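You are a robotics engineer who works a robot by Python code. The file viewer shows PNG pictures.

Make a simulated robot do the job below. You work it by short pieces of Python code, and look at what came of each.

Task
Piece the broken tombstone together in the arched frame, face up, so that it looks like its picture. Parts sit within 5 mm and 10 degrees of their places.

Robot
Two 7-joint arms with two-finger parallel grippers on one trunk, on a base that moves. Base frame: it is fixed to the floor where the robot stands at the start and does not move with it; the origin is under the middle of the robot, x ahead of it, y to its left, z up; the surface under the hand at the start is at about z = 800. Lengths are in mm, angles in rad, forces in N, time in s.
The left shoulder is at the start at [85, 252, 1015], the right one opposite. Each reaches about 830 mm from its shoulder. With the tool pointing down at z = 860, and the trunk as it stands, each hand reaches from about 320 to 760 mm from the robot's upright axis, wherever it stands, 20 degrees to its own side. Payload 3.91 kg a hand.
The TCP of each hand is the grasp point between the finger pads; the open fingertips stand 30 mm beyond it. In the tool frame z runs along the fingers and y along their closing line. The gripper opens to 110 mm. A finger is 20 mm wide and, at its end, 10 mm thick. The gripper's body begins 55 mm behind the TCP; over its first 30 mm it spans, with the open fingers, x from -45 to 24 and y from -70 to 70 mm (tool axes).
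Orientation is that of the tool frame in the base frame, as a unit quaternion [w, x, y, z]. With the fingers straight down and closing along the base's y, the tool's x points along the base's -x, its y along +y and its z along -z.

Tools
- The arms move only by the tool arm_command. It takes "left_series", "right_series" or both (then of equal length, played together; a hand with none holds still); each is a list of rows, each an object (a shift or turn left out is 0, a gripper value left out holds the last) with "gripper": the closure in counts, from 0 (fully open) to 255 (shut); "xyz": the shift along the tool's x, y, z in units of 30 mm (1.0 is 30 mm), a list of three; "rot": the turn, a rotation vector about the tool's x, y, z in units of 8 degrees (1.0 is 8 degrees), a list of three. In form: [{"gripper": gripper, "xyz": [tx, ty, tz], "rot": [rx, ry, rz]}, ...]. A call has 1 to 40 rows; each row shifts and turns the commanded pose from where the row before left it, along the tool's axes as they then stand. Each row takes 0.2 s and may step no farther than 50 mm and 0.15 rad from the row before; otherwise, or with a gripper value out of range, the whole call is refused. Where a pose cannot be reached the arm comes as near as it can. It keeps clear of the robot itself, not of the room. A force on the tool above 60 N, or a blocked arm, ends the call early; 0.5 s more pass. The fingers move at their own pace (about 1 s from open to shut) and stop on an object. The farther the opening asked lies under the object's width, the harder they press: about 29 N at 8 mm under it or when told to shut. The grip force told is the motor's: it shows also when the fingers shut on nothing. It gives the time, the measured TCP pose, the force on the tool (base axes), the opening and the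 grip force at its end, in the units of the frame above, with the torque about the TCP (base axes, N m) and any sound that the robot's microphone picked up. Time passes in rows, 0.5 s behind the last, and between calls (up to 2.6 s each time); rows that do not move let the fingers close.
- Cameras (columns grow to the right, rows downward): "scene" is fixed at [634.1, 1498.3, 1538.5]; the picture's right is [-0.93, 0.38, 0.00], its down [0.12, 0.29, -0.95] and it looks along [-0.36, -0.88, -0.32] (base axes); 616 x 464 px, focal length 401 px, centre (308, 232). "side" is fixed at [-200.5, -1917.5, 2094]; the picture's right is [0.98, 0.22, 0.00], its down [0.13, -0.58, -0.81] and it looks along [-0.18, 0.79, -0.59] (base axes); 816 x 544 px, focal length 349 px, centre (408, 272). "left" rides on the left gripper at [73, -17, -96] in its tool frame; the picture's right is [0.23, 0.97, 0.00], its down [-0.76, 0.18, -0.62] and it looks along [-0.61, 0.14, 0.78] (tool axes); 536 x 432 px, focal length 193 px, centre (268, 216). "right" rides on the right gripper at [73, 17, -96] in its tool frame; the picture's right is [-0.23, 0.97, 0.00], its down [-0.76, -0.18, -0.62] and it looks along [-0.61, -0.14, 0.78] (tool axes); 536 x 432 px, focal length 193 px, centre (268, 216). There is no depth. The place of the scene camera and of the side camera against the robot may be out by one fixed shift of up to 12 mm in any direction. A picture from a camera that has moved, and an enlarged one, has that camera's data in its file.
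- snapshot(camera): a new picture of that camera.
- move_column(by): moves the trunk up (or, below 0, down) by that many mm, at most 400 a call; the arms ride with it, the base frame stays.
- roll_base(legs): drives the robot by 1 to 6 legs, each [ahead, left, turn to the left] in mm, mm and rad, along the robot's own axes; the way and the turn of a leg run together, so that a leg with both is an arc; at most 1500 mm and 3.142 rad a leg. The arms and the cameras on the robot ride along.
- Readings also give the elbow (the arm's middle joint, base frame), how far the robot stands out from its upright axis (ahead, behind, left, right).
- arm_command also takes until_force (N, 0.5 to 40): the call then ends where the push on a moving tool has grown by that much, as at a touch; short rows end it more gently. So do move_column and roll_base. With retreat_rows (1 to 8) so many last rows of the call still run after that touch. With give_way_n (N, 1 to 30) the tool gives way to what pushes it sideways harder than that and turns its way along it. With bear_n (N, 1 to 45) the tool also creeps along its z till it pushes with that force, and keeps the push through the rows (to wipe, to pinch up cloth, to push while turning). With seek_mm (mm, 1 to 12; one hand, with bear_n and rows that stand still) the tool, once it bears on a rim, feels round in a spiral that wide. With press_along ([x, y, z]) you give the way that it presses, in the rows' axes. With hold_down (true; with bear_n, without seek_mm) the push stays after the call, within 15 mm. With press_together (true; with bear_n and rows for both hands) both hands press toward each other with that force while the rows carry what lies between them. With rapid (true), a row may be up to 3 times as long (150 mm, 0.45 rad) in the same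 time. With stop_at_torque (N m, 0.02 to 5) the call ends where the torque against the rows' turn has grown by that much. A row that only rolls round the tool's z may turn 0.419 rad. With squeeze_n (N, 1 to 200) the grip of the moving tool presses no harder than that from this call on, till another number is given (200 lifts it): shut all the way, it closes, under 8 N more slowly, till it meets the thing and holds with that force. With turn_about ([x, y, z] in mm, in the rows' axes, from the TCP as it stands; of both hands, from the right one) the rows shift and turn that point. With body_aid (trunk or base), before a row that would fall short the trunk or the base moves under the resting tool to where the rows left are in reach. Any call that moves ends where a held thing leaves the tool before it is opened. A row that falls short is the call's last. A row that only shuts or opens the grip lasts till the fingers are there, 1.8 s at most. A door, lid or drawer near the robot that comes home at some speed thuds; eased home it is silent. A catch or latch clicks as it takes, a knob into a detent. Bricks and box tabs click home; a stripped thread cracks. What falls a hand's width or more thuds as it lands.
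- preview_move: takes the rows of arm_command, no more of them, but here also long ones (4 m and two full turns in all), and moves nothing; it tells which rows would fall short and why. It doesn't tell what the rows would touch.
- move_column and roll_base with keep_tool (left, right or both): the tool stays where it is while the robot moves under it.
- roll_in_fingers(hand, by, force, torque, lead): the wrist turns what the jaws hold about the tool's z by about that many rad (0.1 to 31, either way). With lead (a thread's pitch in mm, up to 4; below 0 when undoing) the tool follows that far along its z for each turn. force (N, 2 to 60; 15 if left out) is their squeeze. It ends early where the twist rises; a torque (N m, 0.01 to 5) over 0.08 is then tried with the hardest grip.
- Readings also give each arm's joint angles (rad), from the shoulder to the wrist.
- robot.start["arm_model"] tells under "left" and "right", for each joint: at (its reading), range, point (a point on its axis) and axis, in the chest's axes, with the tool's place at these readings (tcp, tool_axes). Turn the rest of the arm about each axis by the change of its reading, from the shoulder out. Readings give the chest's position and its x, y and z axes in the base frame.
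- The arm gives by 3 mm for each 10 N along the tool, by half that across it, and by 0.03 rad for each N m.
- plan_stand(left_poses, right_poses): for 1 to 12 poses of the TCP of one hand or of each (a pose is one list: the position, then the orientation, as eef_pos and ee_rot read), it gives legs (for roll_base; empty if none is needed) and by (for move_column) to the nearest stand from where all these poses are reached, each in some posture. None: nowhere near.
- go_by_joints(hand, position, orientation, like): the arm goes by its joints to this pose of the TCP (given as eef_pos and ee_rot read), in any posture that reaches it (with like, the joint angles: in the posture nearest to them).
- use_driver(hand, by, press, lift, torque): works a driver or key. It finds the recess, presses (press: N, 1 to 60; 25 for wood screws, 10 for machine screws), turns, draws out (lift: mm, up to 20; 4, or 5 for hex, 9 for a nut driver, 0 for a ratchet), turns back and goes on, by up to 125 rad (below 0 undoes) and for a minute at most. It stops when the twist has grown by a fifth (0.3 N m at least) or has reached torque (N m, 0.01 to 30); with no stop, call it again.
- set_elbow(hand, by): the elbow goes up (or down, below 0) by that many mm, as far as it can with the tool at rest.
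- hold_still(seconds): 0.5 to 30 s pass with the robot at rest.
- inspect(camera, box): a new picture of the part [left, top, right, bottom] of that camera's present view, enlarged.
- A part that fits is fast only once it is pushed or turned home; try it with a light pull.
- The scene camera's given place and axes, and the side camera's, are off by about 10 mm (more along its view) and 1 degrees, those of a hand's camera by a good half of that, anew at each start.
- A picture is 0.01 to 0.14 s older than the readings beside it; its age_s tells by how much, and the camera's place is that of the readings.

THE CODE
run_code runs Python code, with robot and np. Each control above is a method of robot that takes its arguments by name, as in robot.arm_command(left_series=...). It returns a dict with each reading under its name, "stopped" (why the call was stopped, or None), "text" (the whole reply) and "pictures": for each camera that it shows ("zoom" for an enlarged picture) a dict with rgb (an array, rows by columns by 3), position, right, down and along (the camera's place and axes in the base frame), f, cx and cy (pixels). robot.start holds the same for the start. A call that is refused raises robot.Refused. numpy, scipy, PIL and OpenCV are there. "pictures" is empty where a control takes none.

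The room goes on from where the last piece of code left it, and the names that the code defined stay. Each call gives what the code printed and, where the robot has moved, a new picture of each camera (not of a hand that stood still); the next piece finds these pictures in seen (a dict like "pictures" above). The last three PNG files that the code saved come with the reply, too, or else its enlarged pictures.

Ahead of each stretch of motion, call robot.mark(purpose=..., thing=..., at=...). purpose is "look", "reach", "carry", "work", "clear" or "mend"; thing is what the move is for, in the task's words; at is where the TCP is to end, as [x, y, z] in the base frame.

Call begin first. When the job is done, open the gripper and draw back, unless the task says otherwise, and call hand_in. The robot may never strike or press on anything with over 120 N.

Request:
begin()

```text
The code runs in /workdir/runs/start0.
clock: 0.0
left_eef_pos: [430.4, 36.9, 1092.1]
left_ee_rot: [0.0, 0.0, 1.0, 0.0]
left_wrist_force: [-0.6, -0.6, 0.5]
left_wrist_torque: [-0.01, -0.01, -0.02]
left_finger_gap: 110.0
left_grasp_force: 0.2
left_joint angles: [2.536, 0.251, -1.178, 1.611, -1.168, 2.011, -1.621]
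left_elbow: [389.5, 309.3, 1143.2]
right_eef_pos: [312.6, -298.5, 1158.5]
right_ee_rot: [0.001, 0.0, 1.0, 0.001]
right_wrist_force: [0.4, -0.3, 0.6]
right_wrist_torque: [-0.01, -0.02, 0.01]
right_finger_gap: 110.0
right_grasp_force: 0.2
right_joint angles: [0.55, 2.204, 0.88, 1.967, -0.628, 1.885, -2.264]
right_elbow: [117.1, -503.0, 1234.0]
trunk travel left (down, up): [-275.0, 239.0]
robot x, y, heading: [-3.6, -2.4, 0.001]
stands out: [484.0, 319.0, 378.0, 586.0]
chest position: [68.3, -0.9, 1026.8]
chest axes: [[0.82, 0.0, -0.5723], [0.0, 1.0, 0.0], [0.5723, 0.0, 0.82]]
at 0 s; pictures: scene, right, left, side
```

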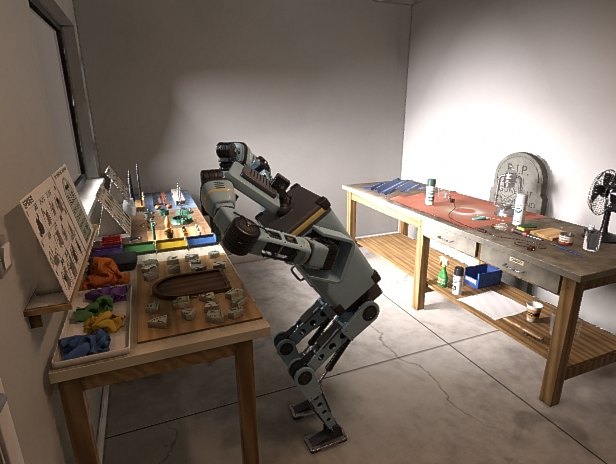

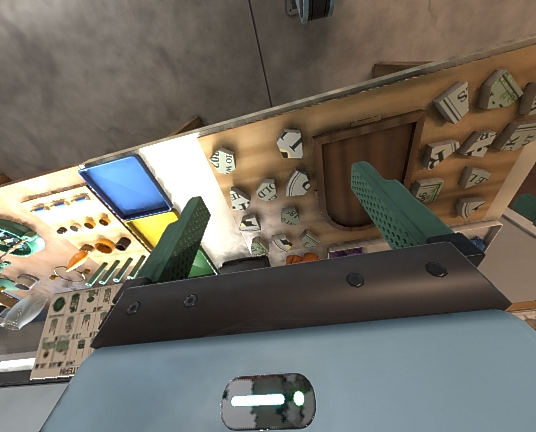

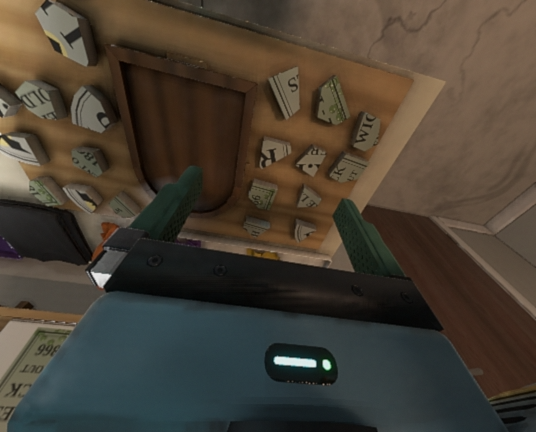

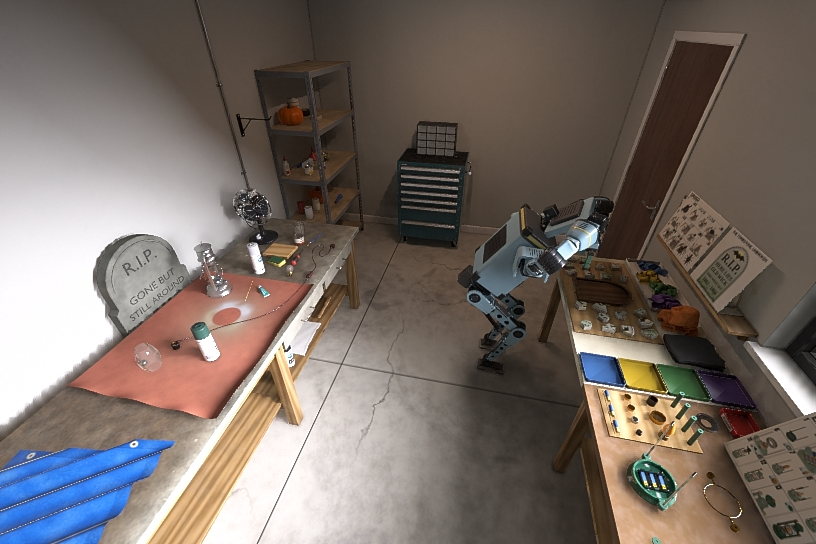

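```python
import numpy as np, cv2, json
from PIL import Image
print(robot.start.keys())
for k,v in robot.start['pictures'].items():
    print(k, {a:(b if a!='rgb' else b.shape) for a,b in v.items()})
print(robot.start['arm_model'])
r=robot.inspect(camera='side', box=[650,180,790,320])
Image.fromarray(r['pictures']['zoom']['rgb']).save('a.png')
print({a:(b if a!='rgb' else b.shape) for a,b in r['pictures']['zoom'].items()})
r=robot.inspect(camera='side', box=[560,245,680,345])
Image.fromarray(r['pictures']['zoom']['rgb']).save('b.png')
r=robot.inspect(camera='scene', box=[125,235,275,345])
Image.fromarray(r['pictures']['zoom']['rgb']).save('c.png')
print({a:(b if a!='rgb' else b.shape) for a,b in r['pictures']['zoom'].items()})
```

```text
dict_keys(['stopped', 'text', 'clock', 'left_eef_pos', 'left_ee_rot', 'left_wrist_force', 'left_wrist_torque', 'left_finger_gap', 'left_grasp_force', 'left_joint angles', 'left_elbow', 'right_eef_pos', 'right_ee_rot', 'right_wrist_force', 'right_wrist_torque', 'right_finger_gap', 'right_grasp_force', 'right_joint angles', 'right_elbow', 'trunk travel left (down, up)', 'robot x, y, heading', 'stands out', 'chest position', 'chest axes', 'pictures', 'arm_model'])
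scene {'position': array([ 634.1, 1498.3, 1538.5]), 'right': array([-0.9266,  0.3762,  0.    ]), 'down': array([ 0.119 ,  0.293 , -0.9487]), 'along': array([-0.3569, -0.879 , -0.3162]), 'f': 401.0, 'cx': 308.0, 'cy': 232.0, 'age_s': 0.093, 'rgb': (464, 616, 3)}
right {'position': array([ 239.6, -280.9, 1252.8]), 'right': array([2.262e-01, 9.741e-01, 3.000e-04]), 'down': array([ 0.7617, -0.1772,  0.6232]), 'along': array([ 0.6071, -0.1407, -0.7821]), 'f': 192.9, 'cx': 268.0, 'cy': 216.0, 'age_s': 0.047, 'rgb': (432, 536, 3)}
left {'position': array([ 357.7,   20.5, 1187.4]), 'right': array([-0.2267,  0.974 , -0.0011]), 'down': array([0.7612, 0.1779, 0.6237]), 'along': array([ 0.6076,  0.1406, -0.7817]), 'f': 192.9, 'cx': 268.0, 'cy': 216.0, 'age_s': 0.04, 'rgb': (432, 536, 3)}
side {'position': array([ -200.5, -1917.5,  2094. ]), 'right': array([0.976 , 0.2178, 0.    ]), 'down': array([ 0.1287, -0.5768, -0.8067]), 'along': array([-0.1757,  0.7873, -0.591 ]), 'f': 348.8, 'cx': 408.0, 'cy': 272.0, 'age_s': 0.099, 'rgb': (544, 816, 3)}
{'left': {'at': [2.53614, 0.25203, -1.1774, 1.61164, -1.1678, 2.00992, -1.62071], 'range': [[-1.15192, 2.96706], [-0.40143, 2.56563], [-2.56563, 2.56563], [0.03491, 2.51327], [-2.86234, 2.86234], [-2.00713, 2.00713], [-3.00197, 3.00197]], 'point': [[20.0, 182.0, 0.0], [20.0, 252.0, 0.0], [75.0, 276.9, 79.5], [197.9, 308.2, 277.2], [193.9, 225.7, 338.4], [150.8, 36.9, 416.7], [182.3, 36.9, 371.6]], 'axis': [[0.0, -1.0, 0.0], [-0.8222, 0.0, 0.5692], [-0.5512, -0.2494, -0.7962], [0.8138, -0.3713, -0.4471], [0.2064, 0.9038, -0.3748], [0.8189, 0.05, 0.5717], [-0.5724, 0.0003, 0.8199]], 'slides': [False, False, False, False, False, False, False], 'tcp': [259.6, 36.8, 260.9], 'tool_axes': [[-0.8199, -0.0002, -0.5724], [0.0, 1.0, -0.0004], [0.5724, -0.0003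, -0.8199]]}, 'right': {'at': [0.55065, 2.20487, 0.87982, 1.96629, -0.62745, 1.88496, -2.26404], 'range': [[-1.15192, 2.96706], [-0.40143, 2.56563], [-2.56563, 2.56563], [0.03491, 2.51327], [-2.86234, 2.86234], [-2.00713, 2.00713], [-3.00197, 3.00197]], 'point': [[20.0, -182.0, 0.0], [20.0, -252.0, 0.0], [-10.9, -332.4, 50.4], [-76.6, -506.4, 193.9], [-51.1, -451.5, 277.0], [15.9, -298.7, 402.6], [47.4, -298.7, 357.5]], 'axis': [[0.0, -1.0, 0.0], [-0.8522, 0.0, -0.5232], [-0.31, -0.8056, 0.5049], [-0.9254, 0.3776, 0.0343], [0.3208, 0.7317, 0.6015], [-0.6304, 0.6389, -0.4409], [0.5731, 0.0, -0.8195]], 'slides': [False, False, False, False, False, False, False], 'tcp': [124.8, -298.7, 246.9], 'tool_axes': [[-0.8195, -0.0003, -0.5731], [-0.0002, 1.0, -0.0002], [0.5731, 0.0, -0.8195]]}}
{'position': array([ -200.5, -1917.5,  2094. ]), 'right': array([0.976 , 0.2178, 0.    ]), 'down': array([ 0.1287, -0.5768, -0.8067]), 'along': array([-0.1757,  0.7873, -0.591 ]), 'f': 1355.4, 'cx': -769.4, 'cy': 357.5, 'age_s': 0.099, 'rgb': (544, 816, 3)}
{'position': array([ 634.1, 1498.3, 1538.5]), 'right': array([-0.9266,  0.3762,  0.    ]), 'down': array([ 0.119 ,  0.293 , -0.9487]), 'along': array([-0.3569, -0.879 , -0.3162]), 'f': 1646.7, 'cx': 751.5, 'cy': -6.2, 'age_s': 0.093, 'rgb': (464, 616, 3)}
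at 0 s; pictures: a.png, b.png, c.png
```

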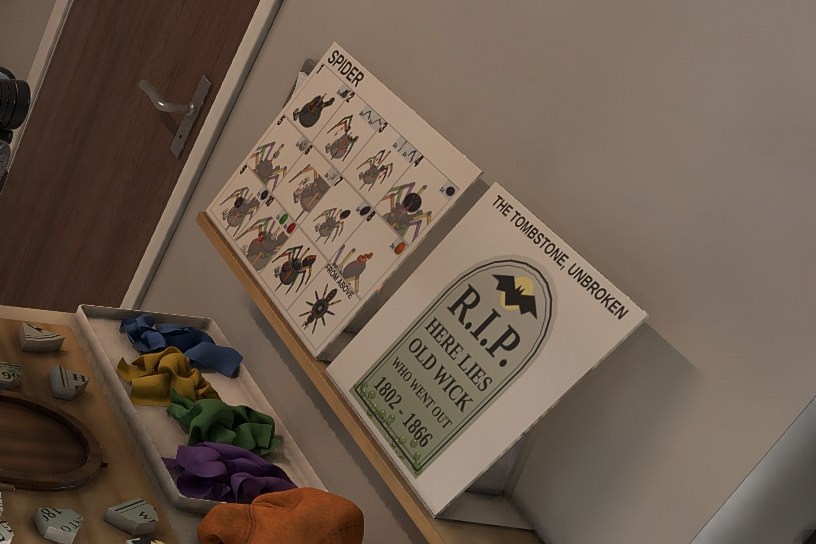

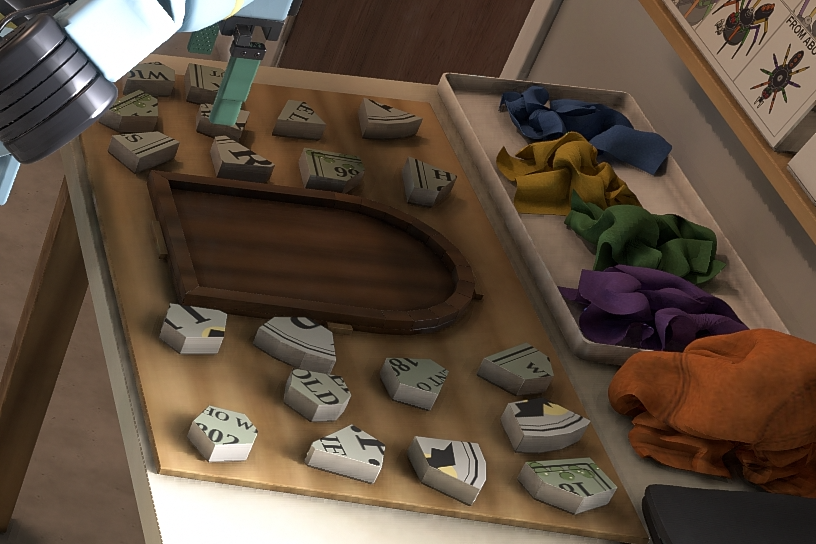

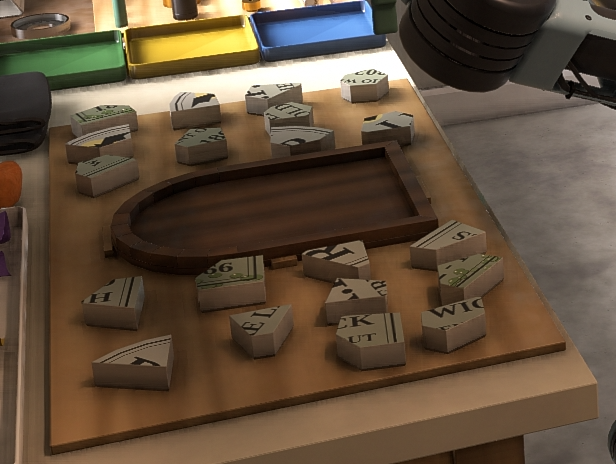

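```python
import pickle, os
def cam(p): return {k:(np.array(v) if k in('position','right','down','along') else v) for k,v in p.items()}
def zoom(c,box):
    r=robot.inspect(camera=c, box=[int(b) for b in box]); return cam(r['pictures']['zoom'])
def proj(c,P):
    P=np.asarray(P,float); d=P-c['position']; z=d@c['along']
    return np.stack([c['cx']+c['f']*(d@c['right'])/z, c['cy']+c['f']*(d@c['down'])/z],-1)
def ray(c,uv):
    uv=np.asarray(uv,float)
    return c['along']+((uv[...,0:1]-c['cx'])/c['f'])*c['right']+((uv[...,1:2]-c['cy'])/c['f'])*c['down']
def back(c,uv,z):
    d=ray(c,uv); t=(z-c['position'][2])/d[...,2:3]; return c['position']+t*d
def save(im,n): Image.fromarray(np.clip(im,0,255).astype(np.uint8)).save(n)
zl=zoom('left',[0,0,268,216]); print(zl['rgb'].shape, zl['f'],zl['cx'],zl['cy'])
save(zl['rgb'],'a.png')
zl2=zoom('left',[220,50,400,250]); print(zl2['rgb'].shape, zl2['f'],zl2['cx'],zl2['cy'])
save(zl2['rgb'],'b.png')
zr=zoom('right',[200,110,360,270]); print(zr['rgb'].shape, zr['f'],zr['cx'],zr['cy'])
save(zr['rgb'],'c.png')
print(os.getcwd(), os.listdir('.'))
```

```text
(432, 536, 3) 385.9 536.0 432.0
(432, 536, 3) 416.8 177.3 358.6
(432, 536, 3) 521.0 235.6 286.2
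/workdir/runs/start0 ['now.json', '.link', '.new', 'a.png', '.mark', 'c.png', '.shown', 'printed.txt', 'pics', 'b.png']
at 0 s; pictures: a.png, b.png, c.png
```

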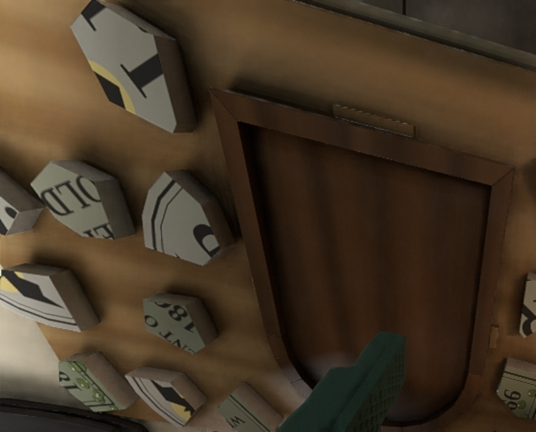

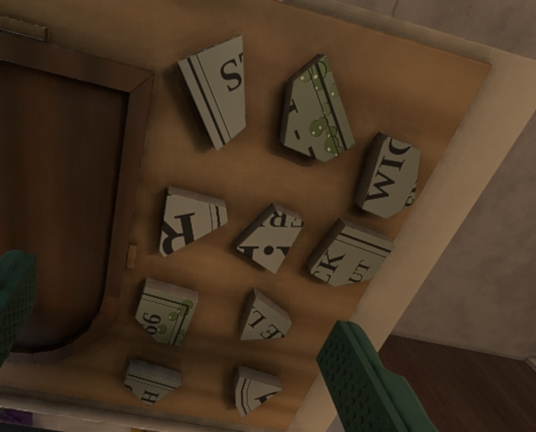

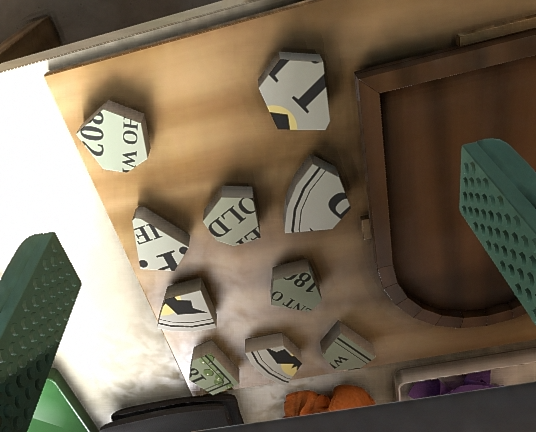

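```python
import time
SZ={'left':(536,432),'right':(536,432),'scene':(616,464),'side':(816,544)}
F0={'left':192.9,'right':192.9,'scene':401.0,'side':348.8}
def mosaic(cn,box,S=6):
    W,H=SZ[cn]; x0,y0,x1,y1=box
    tw=int(W/S); th=int(H/S)
    out=np.zeros(((y1-y0)*S,(x1-x0)*S,3),np.float32); wt=np.zeros(out.shape[:2],np.float32)
    nx=max(1,int(np.ceil((x1-x0-4)/(tw-4)))); ny=max(1,int(np.ceil((y1-y0-4)/(th-4))))
    xs=np.linspace(x0,max(x0,x1-tw),nx).round().astype(int); ys=np.linspace(y0,max(y0,y1-th),ny).round().astype(int)
    C=None
    for yy in ys:
        for xx in xs:
            xx=min(xx,W-tw); yy=min(yy,H-th)
            z=zoom(cn,[xx,yy,xx+tw,yy+th])
            if C is None:
                C={k:z[k] for k in('position','right','down','along')}
                C['f']=F0[cn]*S; C['cx']=(W/2-x0)*S; C['cy']=(H/2-y0)*S
            s=C['f']/z['f']
            # continuous coords: pixel i covers [i,i+1)
            M=np.array([[s,0,C['cx']-s*z['cx']+0.5*s-0.5],[0,s,C['cy']-s*z['cy']+0.5*s-0.5]])
            h,w=z['rgb'].shape[:2]
            wm=np.minimum.outer(np.minimum(np.arange(h)+1,h-np.arange(h)),np.minimum(np.arange(w)+1,w-np.arange(w))).clip(0,20).astype(np.float32)
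            a=cv2.warpAffine(z['rgb'].astype(np.float32),M,(out.shape[1],out.shape[0]),flags=cv2.INTER_CUBIC,borderMode=cv2.BORDER_REPLICATE)
            b=cv2.warpAffine(wm,M,(out.shape[1],out.shape[0]),flags=cv2.INTER_LINEAR)
            out+=a*b[...,None]; wt+=b
    C['rgb']=np.clip(out/np.maximum(wt,1e-6)[...,None],0,255).astype(np.uint8)
    return C
t=time.time()
ML=mosaic('left',[0,0,450,280]); print(time.time()-t)
MR=mosaic('right',[190,40,536,275]); print(time.time()-t)
MS=mosaic('side',[555,248,665,345]); 
MC=mosaic('scene',[125,240,275,350]); 
MP=mosaic('side',[690,218,780,318]); print(time.time()-t)
pickle.dump((ML,MR,MS,MC,MP),open('m0.pkl','wb'))
def ortho(c,z,xr=(250,750),yr=(-350,350),res=2.0):
    # image: up=+x, left=+y
    xs=xr[1]-(np.arange(int((xr[1]-xr[0])*res))+0.5)/res
    ys=yr[1]-(np.arange(int((yr[1]-yr[0])*res))+0.5)/res
    X,Y=np.meshgrid(xs,ys,indexing='ij')
    uv=proj(c,np.stack([X,Y,np.full_like(X,z)],-1)).astype(np.float32)-0.5
    return cv2.remap(c['rgb'],uv[...,0],uv[...,1],cv2.INTER_CUBIC)
save(ortho(ML,825),'a.png'); save(ortho(MR,825),'b.png'); save(ortho(MS,825),'c.png')
```

```text
47.681976556777954
71.3516833782196
79.45582151412964
at 0 s; pictures: a.png, b.png, c.png
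```

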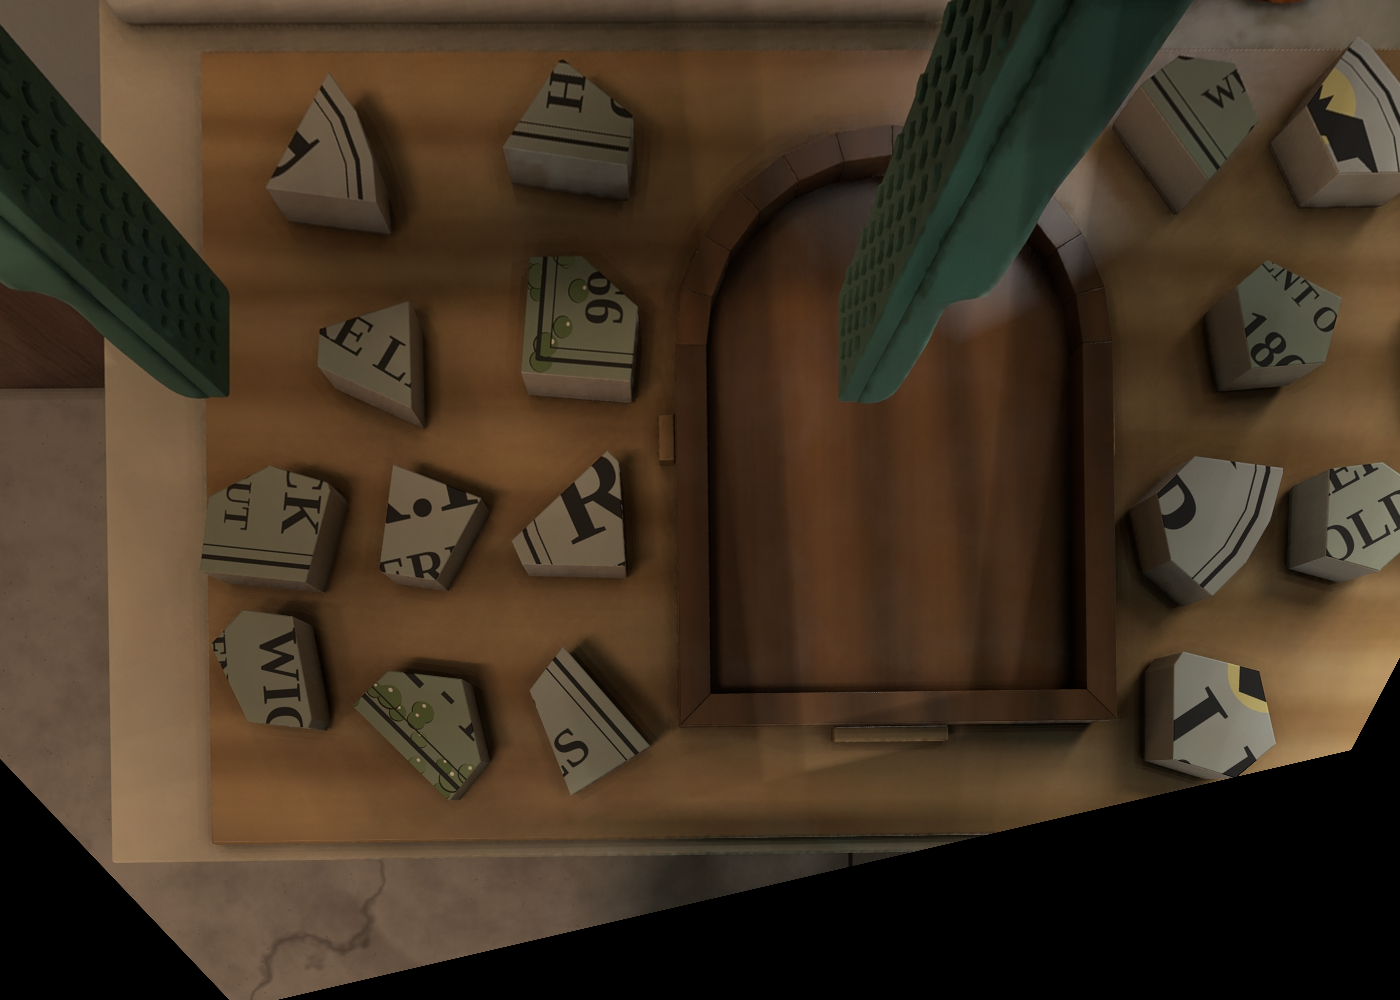

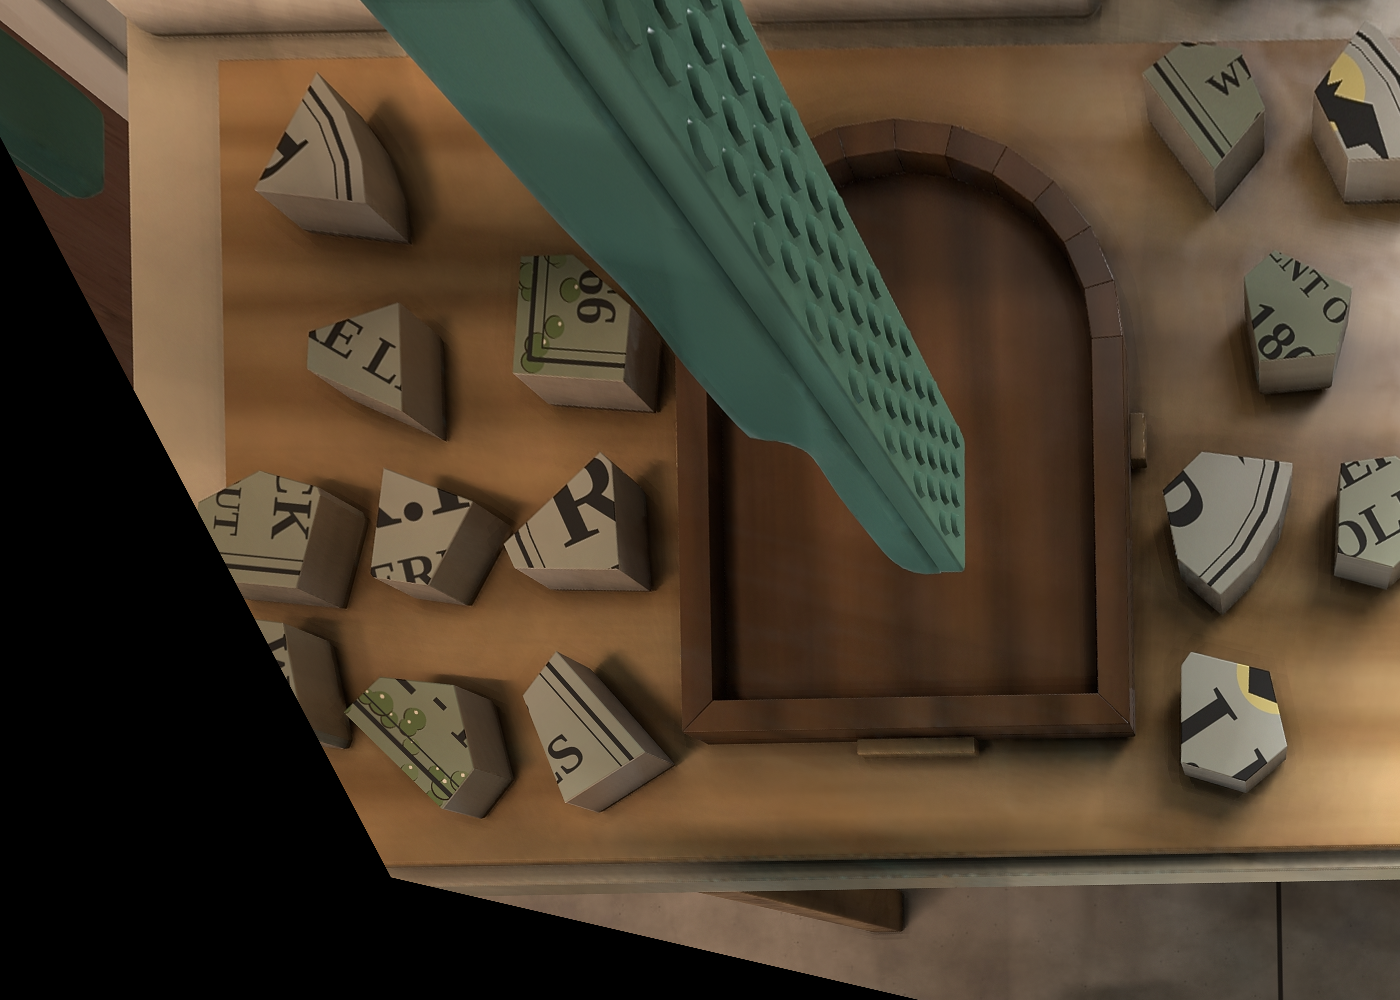

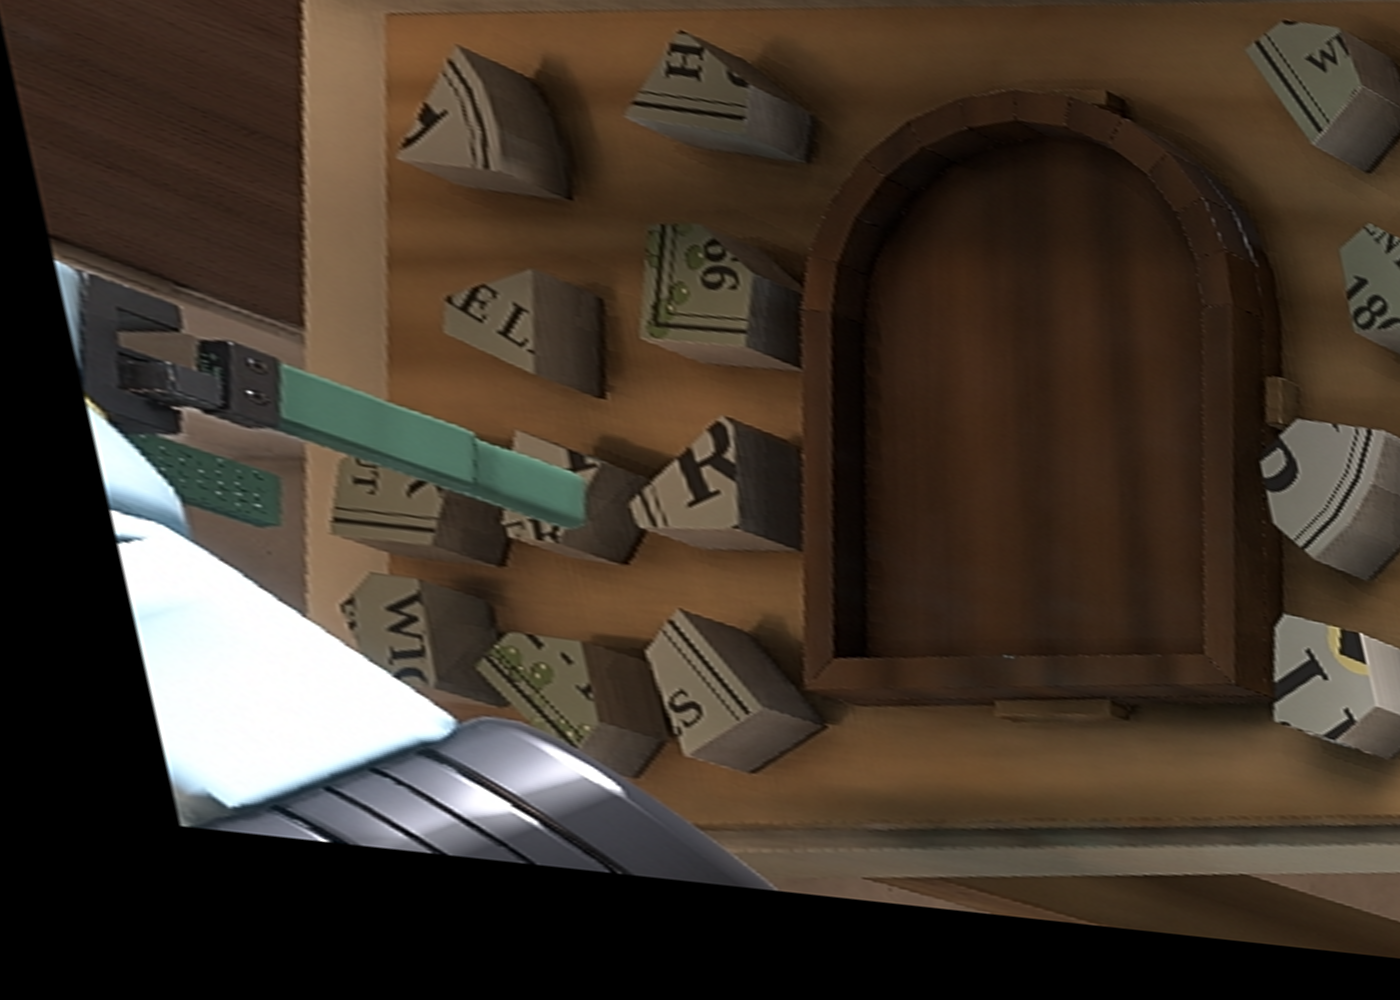

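```python
save(ortho(MR,825,yr=(-500,0),xr=(300,780),res=2.5),'a.png'); save(ortho(MS,825,yr=(-500,0),xr=(300,780),res=2.5),'b.png'); 
save(cv2.resize(MP['rgb'],None,fx=2,fy=2,interpolation=cv2.INTER_CUBIC),'c.png')
```

```text
at 0 s; pictures: a.png, b.png, c.png
```

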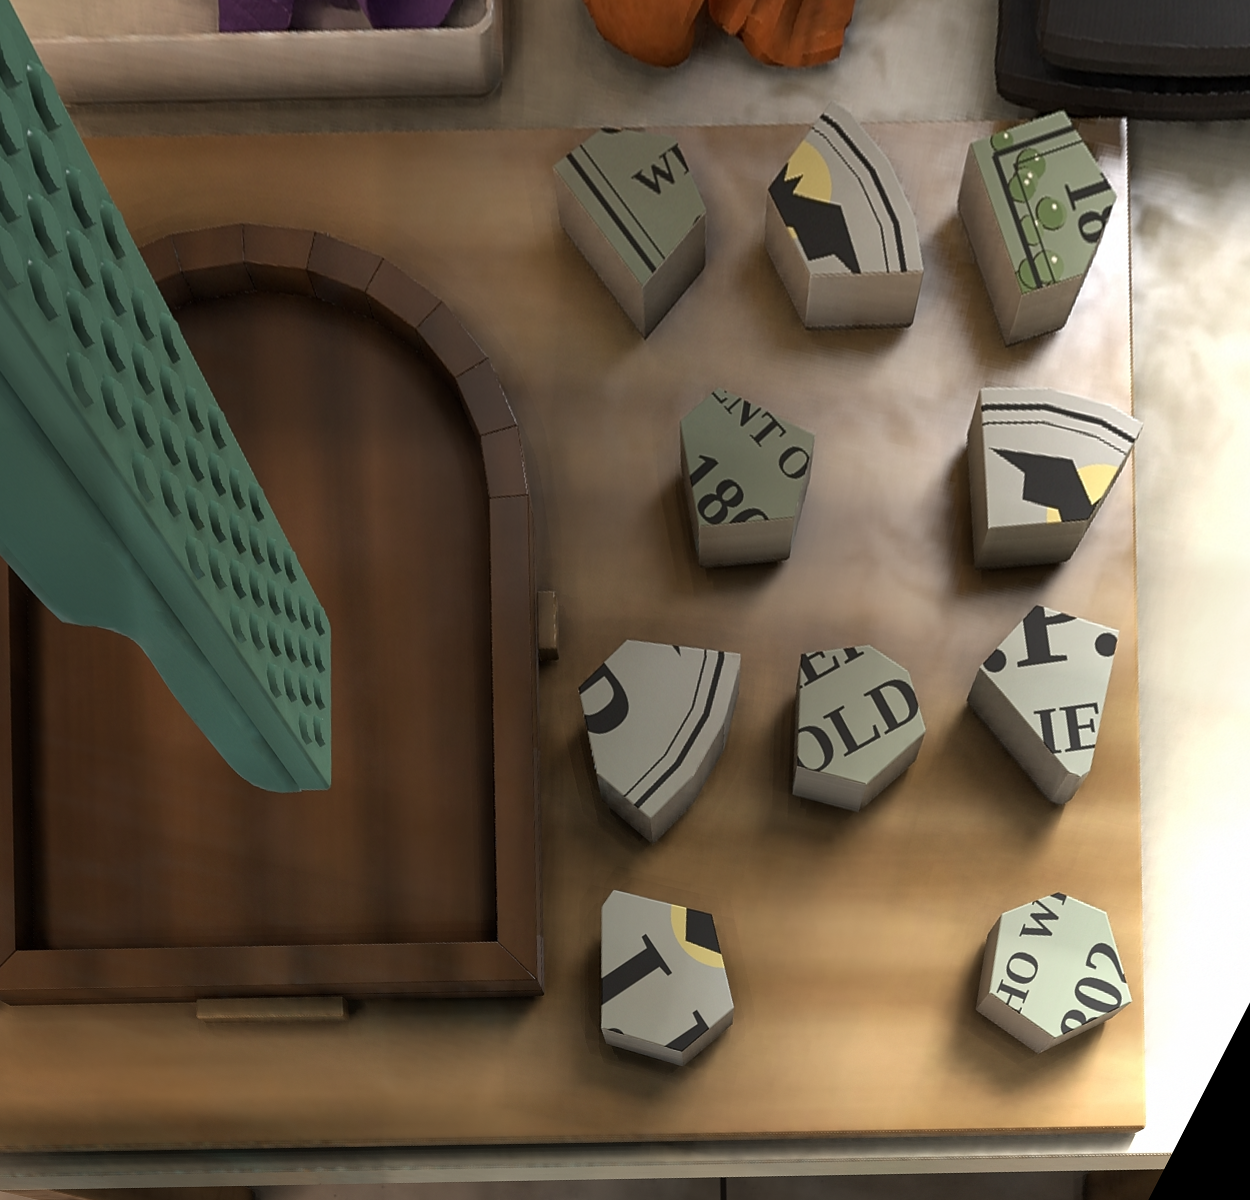

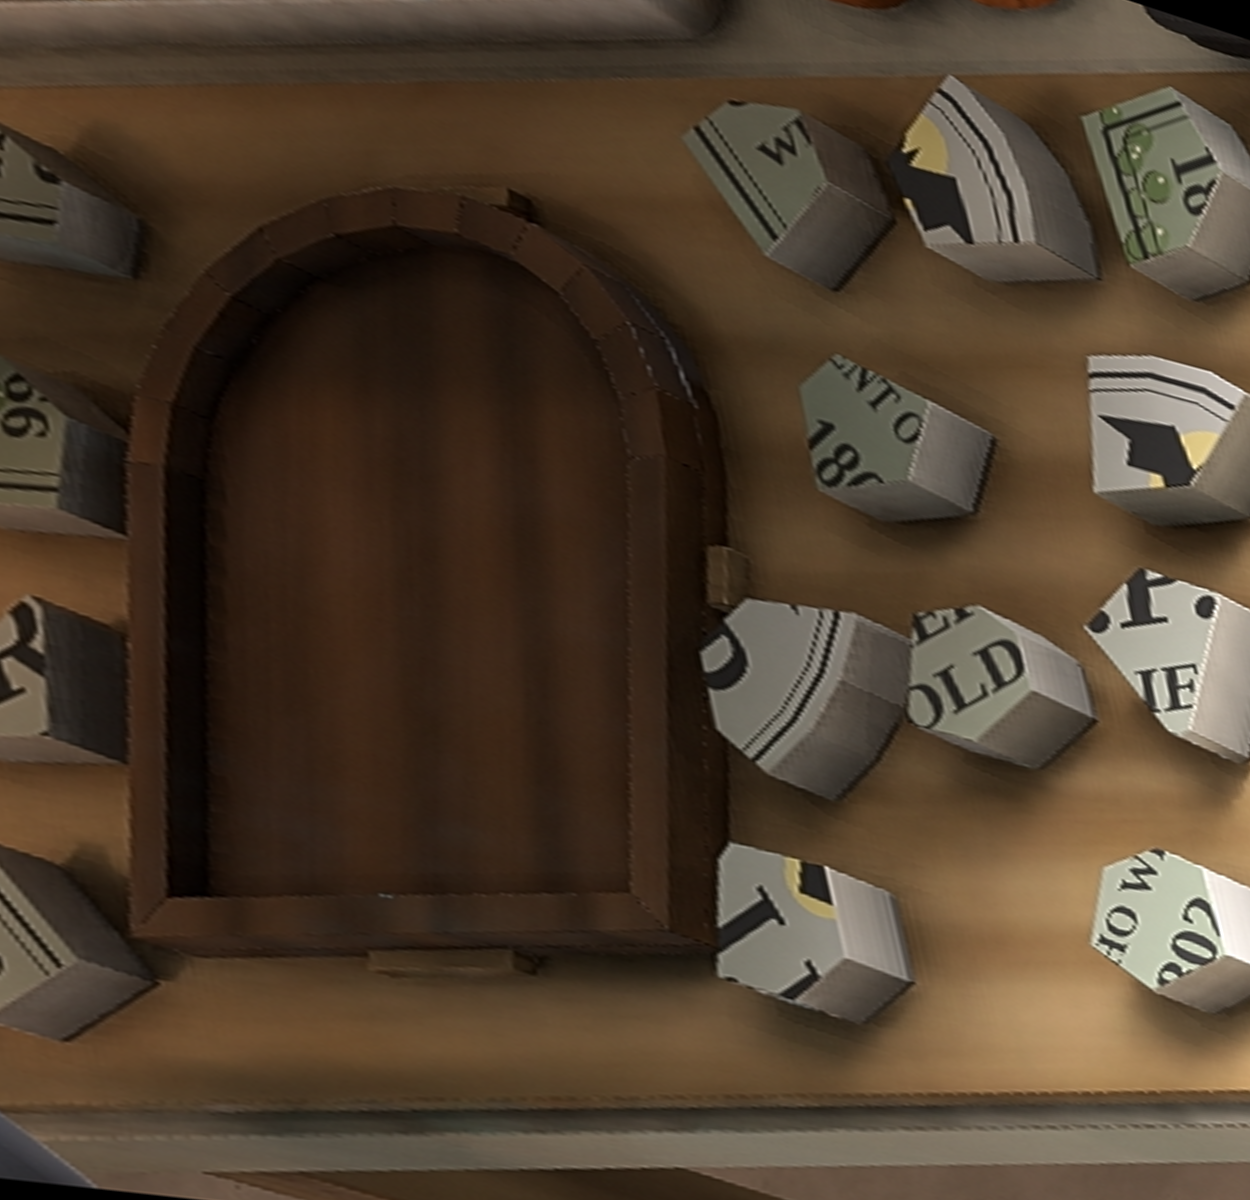

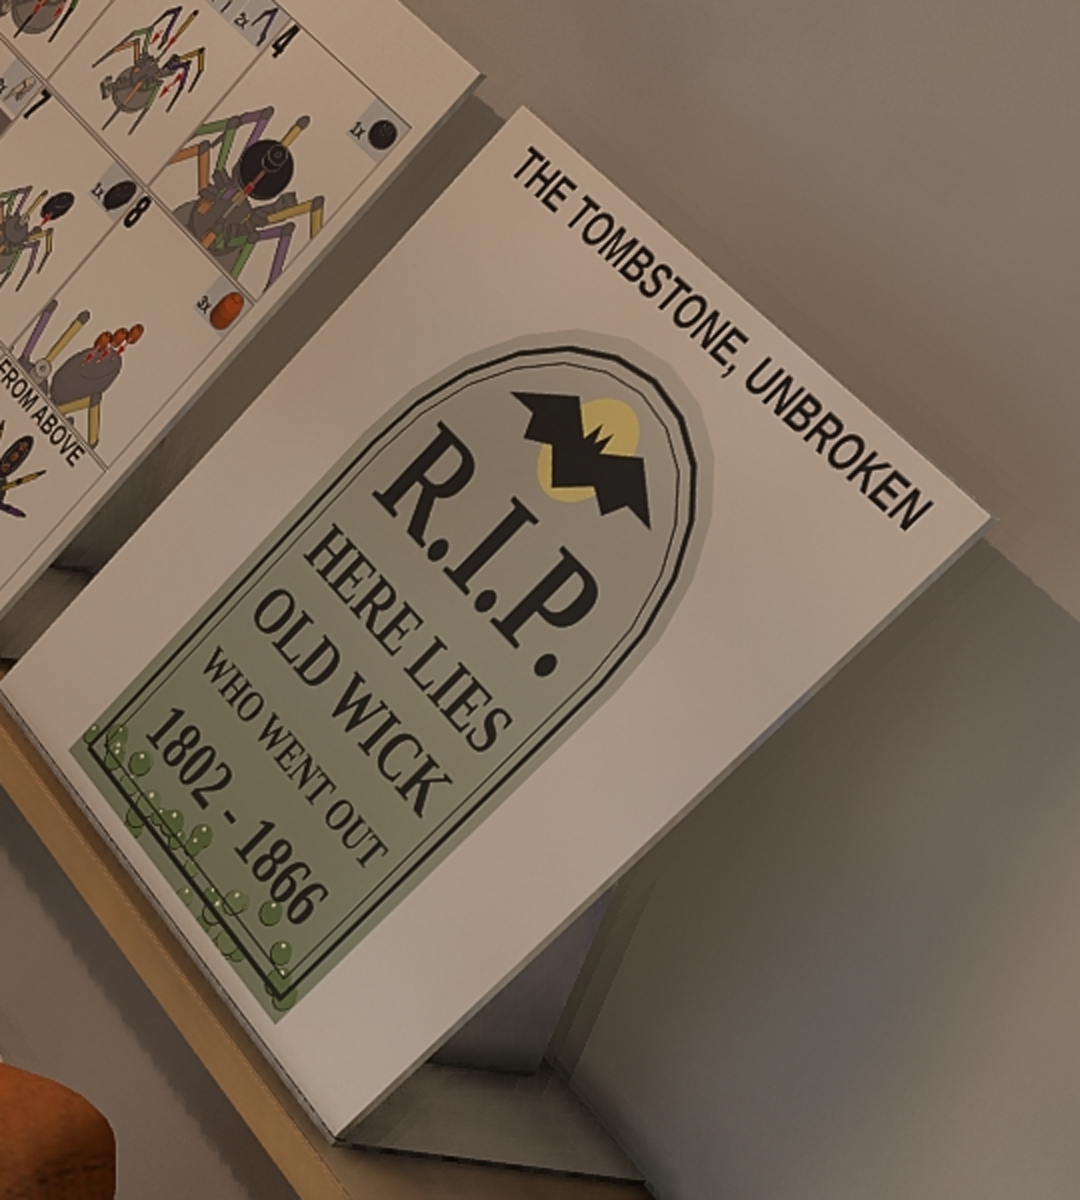

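```python
from scipy.optimize import least_squares
from scipy.spatial.transform import Rotation as Rot
def o2pix(c,uv,z=825,x1=750,y1=350,res=2.0):
    uv=np.asarray(uv,float); P=np.stack([x1-uv[...,1]/res,y1-uv[...,0]/res,np.full(uv.shape[:-1],z)],-1); return proj(c,P)
N=None
labL={'A':[(328,73),(372,150),(378,203),(266,188)],'B':[(563,60),(596,78),(633,118),(630,165),(503,147)],'C':[(319,331),(409,301),(412,394),(317,363)],
'D':[(531,256),(583,256),(632,300),(631,377),(522,372)],'E':[(210,495),(270,466),(328,481),(306,571),(201,568)],'F':[(394,465),(477,497),(431,582),(404,581),(380,567)],
'G':[(609,451),(620,463),(625,564),(523,563),(513,540)],'H':[(243,611),(296,614),(310,726),(248,722),(213,654),(214,640)],'I':[(355,705),(386,670),(459,679),(476,761),(449,797)],
'J':[(562,650),(644,750),(570,795),(530,690)],'K':[(1134,86),(1178,56),(1232,63),(1255,120),(1210,177)],'M':[(1271,260),(1341,297),(1326,361),N,(1238,288)],
'N':[(1196,456),(1283,467),(1270,521),(1210,596),(1171,562),(1157,492)],'O':[(1183,652),(1260,664),(1276,743),(1232,779),(1173,760),(1173,664)],
'fr':[(711,694),(1086,689),(680,726),(1116,719),(707,345),(676,345),(1082,342),(1112,341)],'bd':[(202,54),(212,843),N,N]}
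labR={'A':[(318,72),(361,148),(367,204),(255,190)],'C':[(308,332),(399,303),(402,397),(307,365)],'D':[(520,256),N,N,(625,380),(513,374)],'E':[N,(260,472),(318,487),(296,577),N],
'F':[(384,469),(471,503),(425,588),(396,587),(372,572)],'G':[(600,453),(612,465),(618,568),(514,568),(504,545)],'I':[(345,712),(377,677),(453,684),(470,771),(443,809)],
'J':[(555,653),(639,757),(565,803),(523,695)],'fr':[(713,700),(1098,693),(683,732),(1129,724),N,N,(1092,338),(1122,336)],'bd':[(219,61),N,N,N]}
labR2={'K':[(554,167),(608,128),(676,137),(705,211),(646,285)],'L':[(834,102),(884,155),(916,222),(923,271),(810,274),(768,191)],'Q':[(970,146),(1063,111),(1116,197),(1080,276),(1020,294)],
'M':[(720,389),(815,435),(797,518),(700,524),(680,425)],'P':[(982,388),(1060,391),(1142,422),(1083,520),(987,528)],
'N':[(627,640),(741,654),(725,724),(650,821),(598,778),(579,688)],'R':[(801,649),(868,645),(910,672),(925,731),(865,783),(795,768)],'S':[(1036,605),(1119,629),(1087,771),(1071,774),(974,676)],
'O':[(614,891),(712,905),(733,1007),(679,1051),(602,1028),(602,906)],'T':[(1060,893),(1108,912),(1131,1002),(1056,1037),(990,991),(1000,919)],'bd':[N,N,(1127,118),(1145,1128)]}
labS={'A':[(456,44),(500,118),(506,170),(397,157)],'B':[(682,31),(713,48),(749,85),(746,131),(625,116)],'C':[(445,298),(532,270),(536,360),(443,329)],'D':[(649,224),(700,223),(750,270),(746,341),(640,339)],
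'G':[(725,416),(736,427),(741,526),(641,526),(631,503)],'J':[(678,609),(757,707),(686,751),(645,649)],'fr':[(833,658),(1204,655),(804,688),(1234,683),(833,311),(803,310),(1201,306),(1231,305)],'bd':[(386,14),N,N,N]}
labS2={'K':[(682,138),(734,101),(799,110),(825,182),(769,254)],'L':[(949,76),N,N,(1037,242),(927,246),(888,163)],'Q':[(1081,116),(1171,87),(1222,171),(1187,245),(1130,264)],
'M':[(838,354),(928,399),(911,480),(818,488),(799,388)],'P':[(1087,356),N,N,(1188,485),(1093,492)],'S':[(1143,569),(1223,593),(1192,730),N,(1084,628)],'T':[N,N,N,(1167,989),(1104,945),(1113,876)]}
obs=[]
def addl(lab,ci,c,**k):
    for n,l in lab.items():
        for i,p in enumerate(l):
            if p is not None: obs.append((ci,n,i,o2pix(c,p,**k)))
addl(labL,0,ML);addl(labR,1,MR);addl(labR2,1,MR,x1=780,y1=0,res=2.5);addl(labS,2,MS);addl(labS2,2,MS,x1=780,y1=0,res=2.5)
def adj(c,p):
    R=Rot.from_rotvec(p[3:6]).as_matrix(); d=dict(c); d['position']=c['position']+p[:3]
    for k in('right','down','along'): d[k]=R@c[k]
    return d
def orthon(c):
    M=np.stack([c['right'],c['down'],c['along']]); U,_,V=np.linalg.svd(M); M=U@V
    c['right'],c['down'],c['along']=M; return c
for c in (ML,MR,MS,MC,MP): orthon(c)
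keys=sorted({(n,i) for _,n,i,_ in obs}); kidx={k:j for j,k in enumerate(keys)}
cams0=[ML,MR,MS]
X0=np.zeros((len(keys),2))
for ci,n,i,uv in obs[::-1]: X0[kidx[(n,i)]]=back(cams0[ci],uv,825)[:2]
zi=np.array([1 if n=='fr' else 2 if n=='bd' else 0 for n,i in keys])
oc=np.array([o[0] for o in obs]); ok=np.array([kidx[(o[1],o[2])] for o in obs]); ouv=np.array([o[3] for o in obs])
def res(p):
    cs=[adj(c,p[6*i:6*i+6]) for i,c in enumerate(cams0)]; zs=p[18:21]; X=p[21:].reshape(-1,2)
    r=[]
    for i,c in enumerate(cs):
        m=oc==i; r.append((back(c,ouv[m],zs[zi[ok[m]]][:,None])[:,:2]-X[ok[m]]).ravel()/0.6)
    r.append(p[:18]/np.array([3,3,3,.006,.006,.006]*2+[8,8,8,.012,.012,.012]))
    return np.concatenate(r)
s=least_squares(res,np.r_[np.zeros(18),830,820,805,X0.ravel()],loss='soft_l1',x_scale='jac')
print(s.x[:18].reshape(3,6).round(4), s.x[18:21], np.sqrt(np.mean(s.fun**2)))
cs=[adj(c,s.x[6*i:6*i+6]) for i,c in enumerate(cams0)]; X=s.x[21:].reshape(-1,2)
for (ci,n,i,uv) in obs:
    e=back(cs[ci],uv,s.x[18+zi[kidx[(n,i)]]])[:2]-X[kidx[(n,i)]]
    if np.linalg.norm(e)>0.9: print(ci,n,i,e.round(1))
for k in keys:
    if k[0] in('fr','bd'): print(k,X[kidx[k]].round(1))
poly={n:np.array([X[kidx[k]] for k in keys if k[0]==n]) for n in sorted({k[0] for k in keys})}
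zt=s.x[18]
save(ortho(MC,zt,yr=(-500,300),xr=(300,780),res=2),'a.png')
FL=mosaic('left',[90,150,430,290]); FR=mosaic('right',[130,150,470,290])
save(FL['rgb'],'b.png'); save(FR['rgb'],'c.png')
```

```text
[[-2.4643e+00 -9.1330e-01  1.7605e+00 -1.2100e-02 -5.0000e-04  1.8000e-03]
 [ 2.9718e+00  6.4000e-02 -3.3419e+00 -2.7000e-03  1.8000e-03 -3.2000e-03]
 [-1.4980e+00  8.2949e+00  6.5720e+00  8.8000e-03  4.9000e-03  1.1900e-02]] [828.62192508 824.9942669  803.7278259 ] 0.7210727943308256
0 D 2 [1.  0.6]
0 I 4 [1.1 0.1]
0 K 0 [-0.3  2.4]
0 K 1 [-0.1  1.4]
0 M 0 [-0.1 -1.8]
0 M 4 [-0.3 -0.9]
1 D 3 [-1.1 -0.3]
1 G 0 [0.1 0.9]
1 I 4 [-1.1 -0.1]
1 P 0 [ 0.1 -1. ]
1 S 4 [-1.7  0.5]
1 T 3 [-0.1  1.9]
1 T 4 [0.2 2. ]
1 T 5 [0.5 1.7]
2 A 1 [ 0.3 -0.9]
2 A 2 [ 0.8 -1.2]
2 D 2 [-1.  -0.6]
2 J 1 [1.1 0.2]
2 J 2 [1.  0.1]
2 J 3 [0.1 1. ]
2 M 1 [0.4 0.9]
2 M 4 [0.5 0.7]
2 P 0 [-0.1  1. ]
2 S 4 [ 1.7 -0.5]
2 T 3 [ 0.1 -1.9]
2 T 4 [-0.2 -2. ]
2 T 5 [-0.5 -1.7]
('bd', 0) [740.8 256.9]
('bd', 1) [324.2 250.8]
('bd', 2) [ 754.5 -460.5]
('bd', 3) [ 334.2 -467. ]
('fr', 0) [401.  -10.7]
('fr', 1) [ 404.1 -201. ]
('fr', 2) [385.3   4.5]
('fr', 3) [ 389.2 -216.4]
('fr', 4) [576.5  -9. ]
('fr', 5) [576.6   6.5]
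('fr', 6) [ 580.  -198.6]
('fr', 7) [ 580.7 -213.8]
at 0 s; pictures: a.png
```

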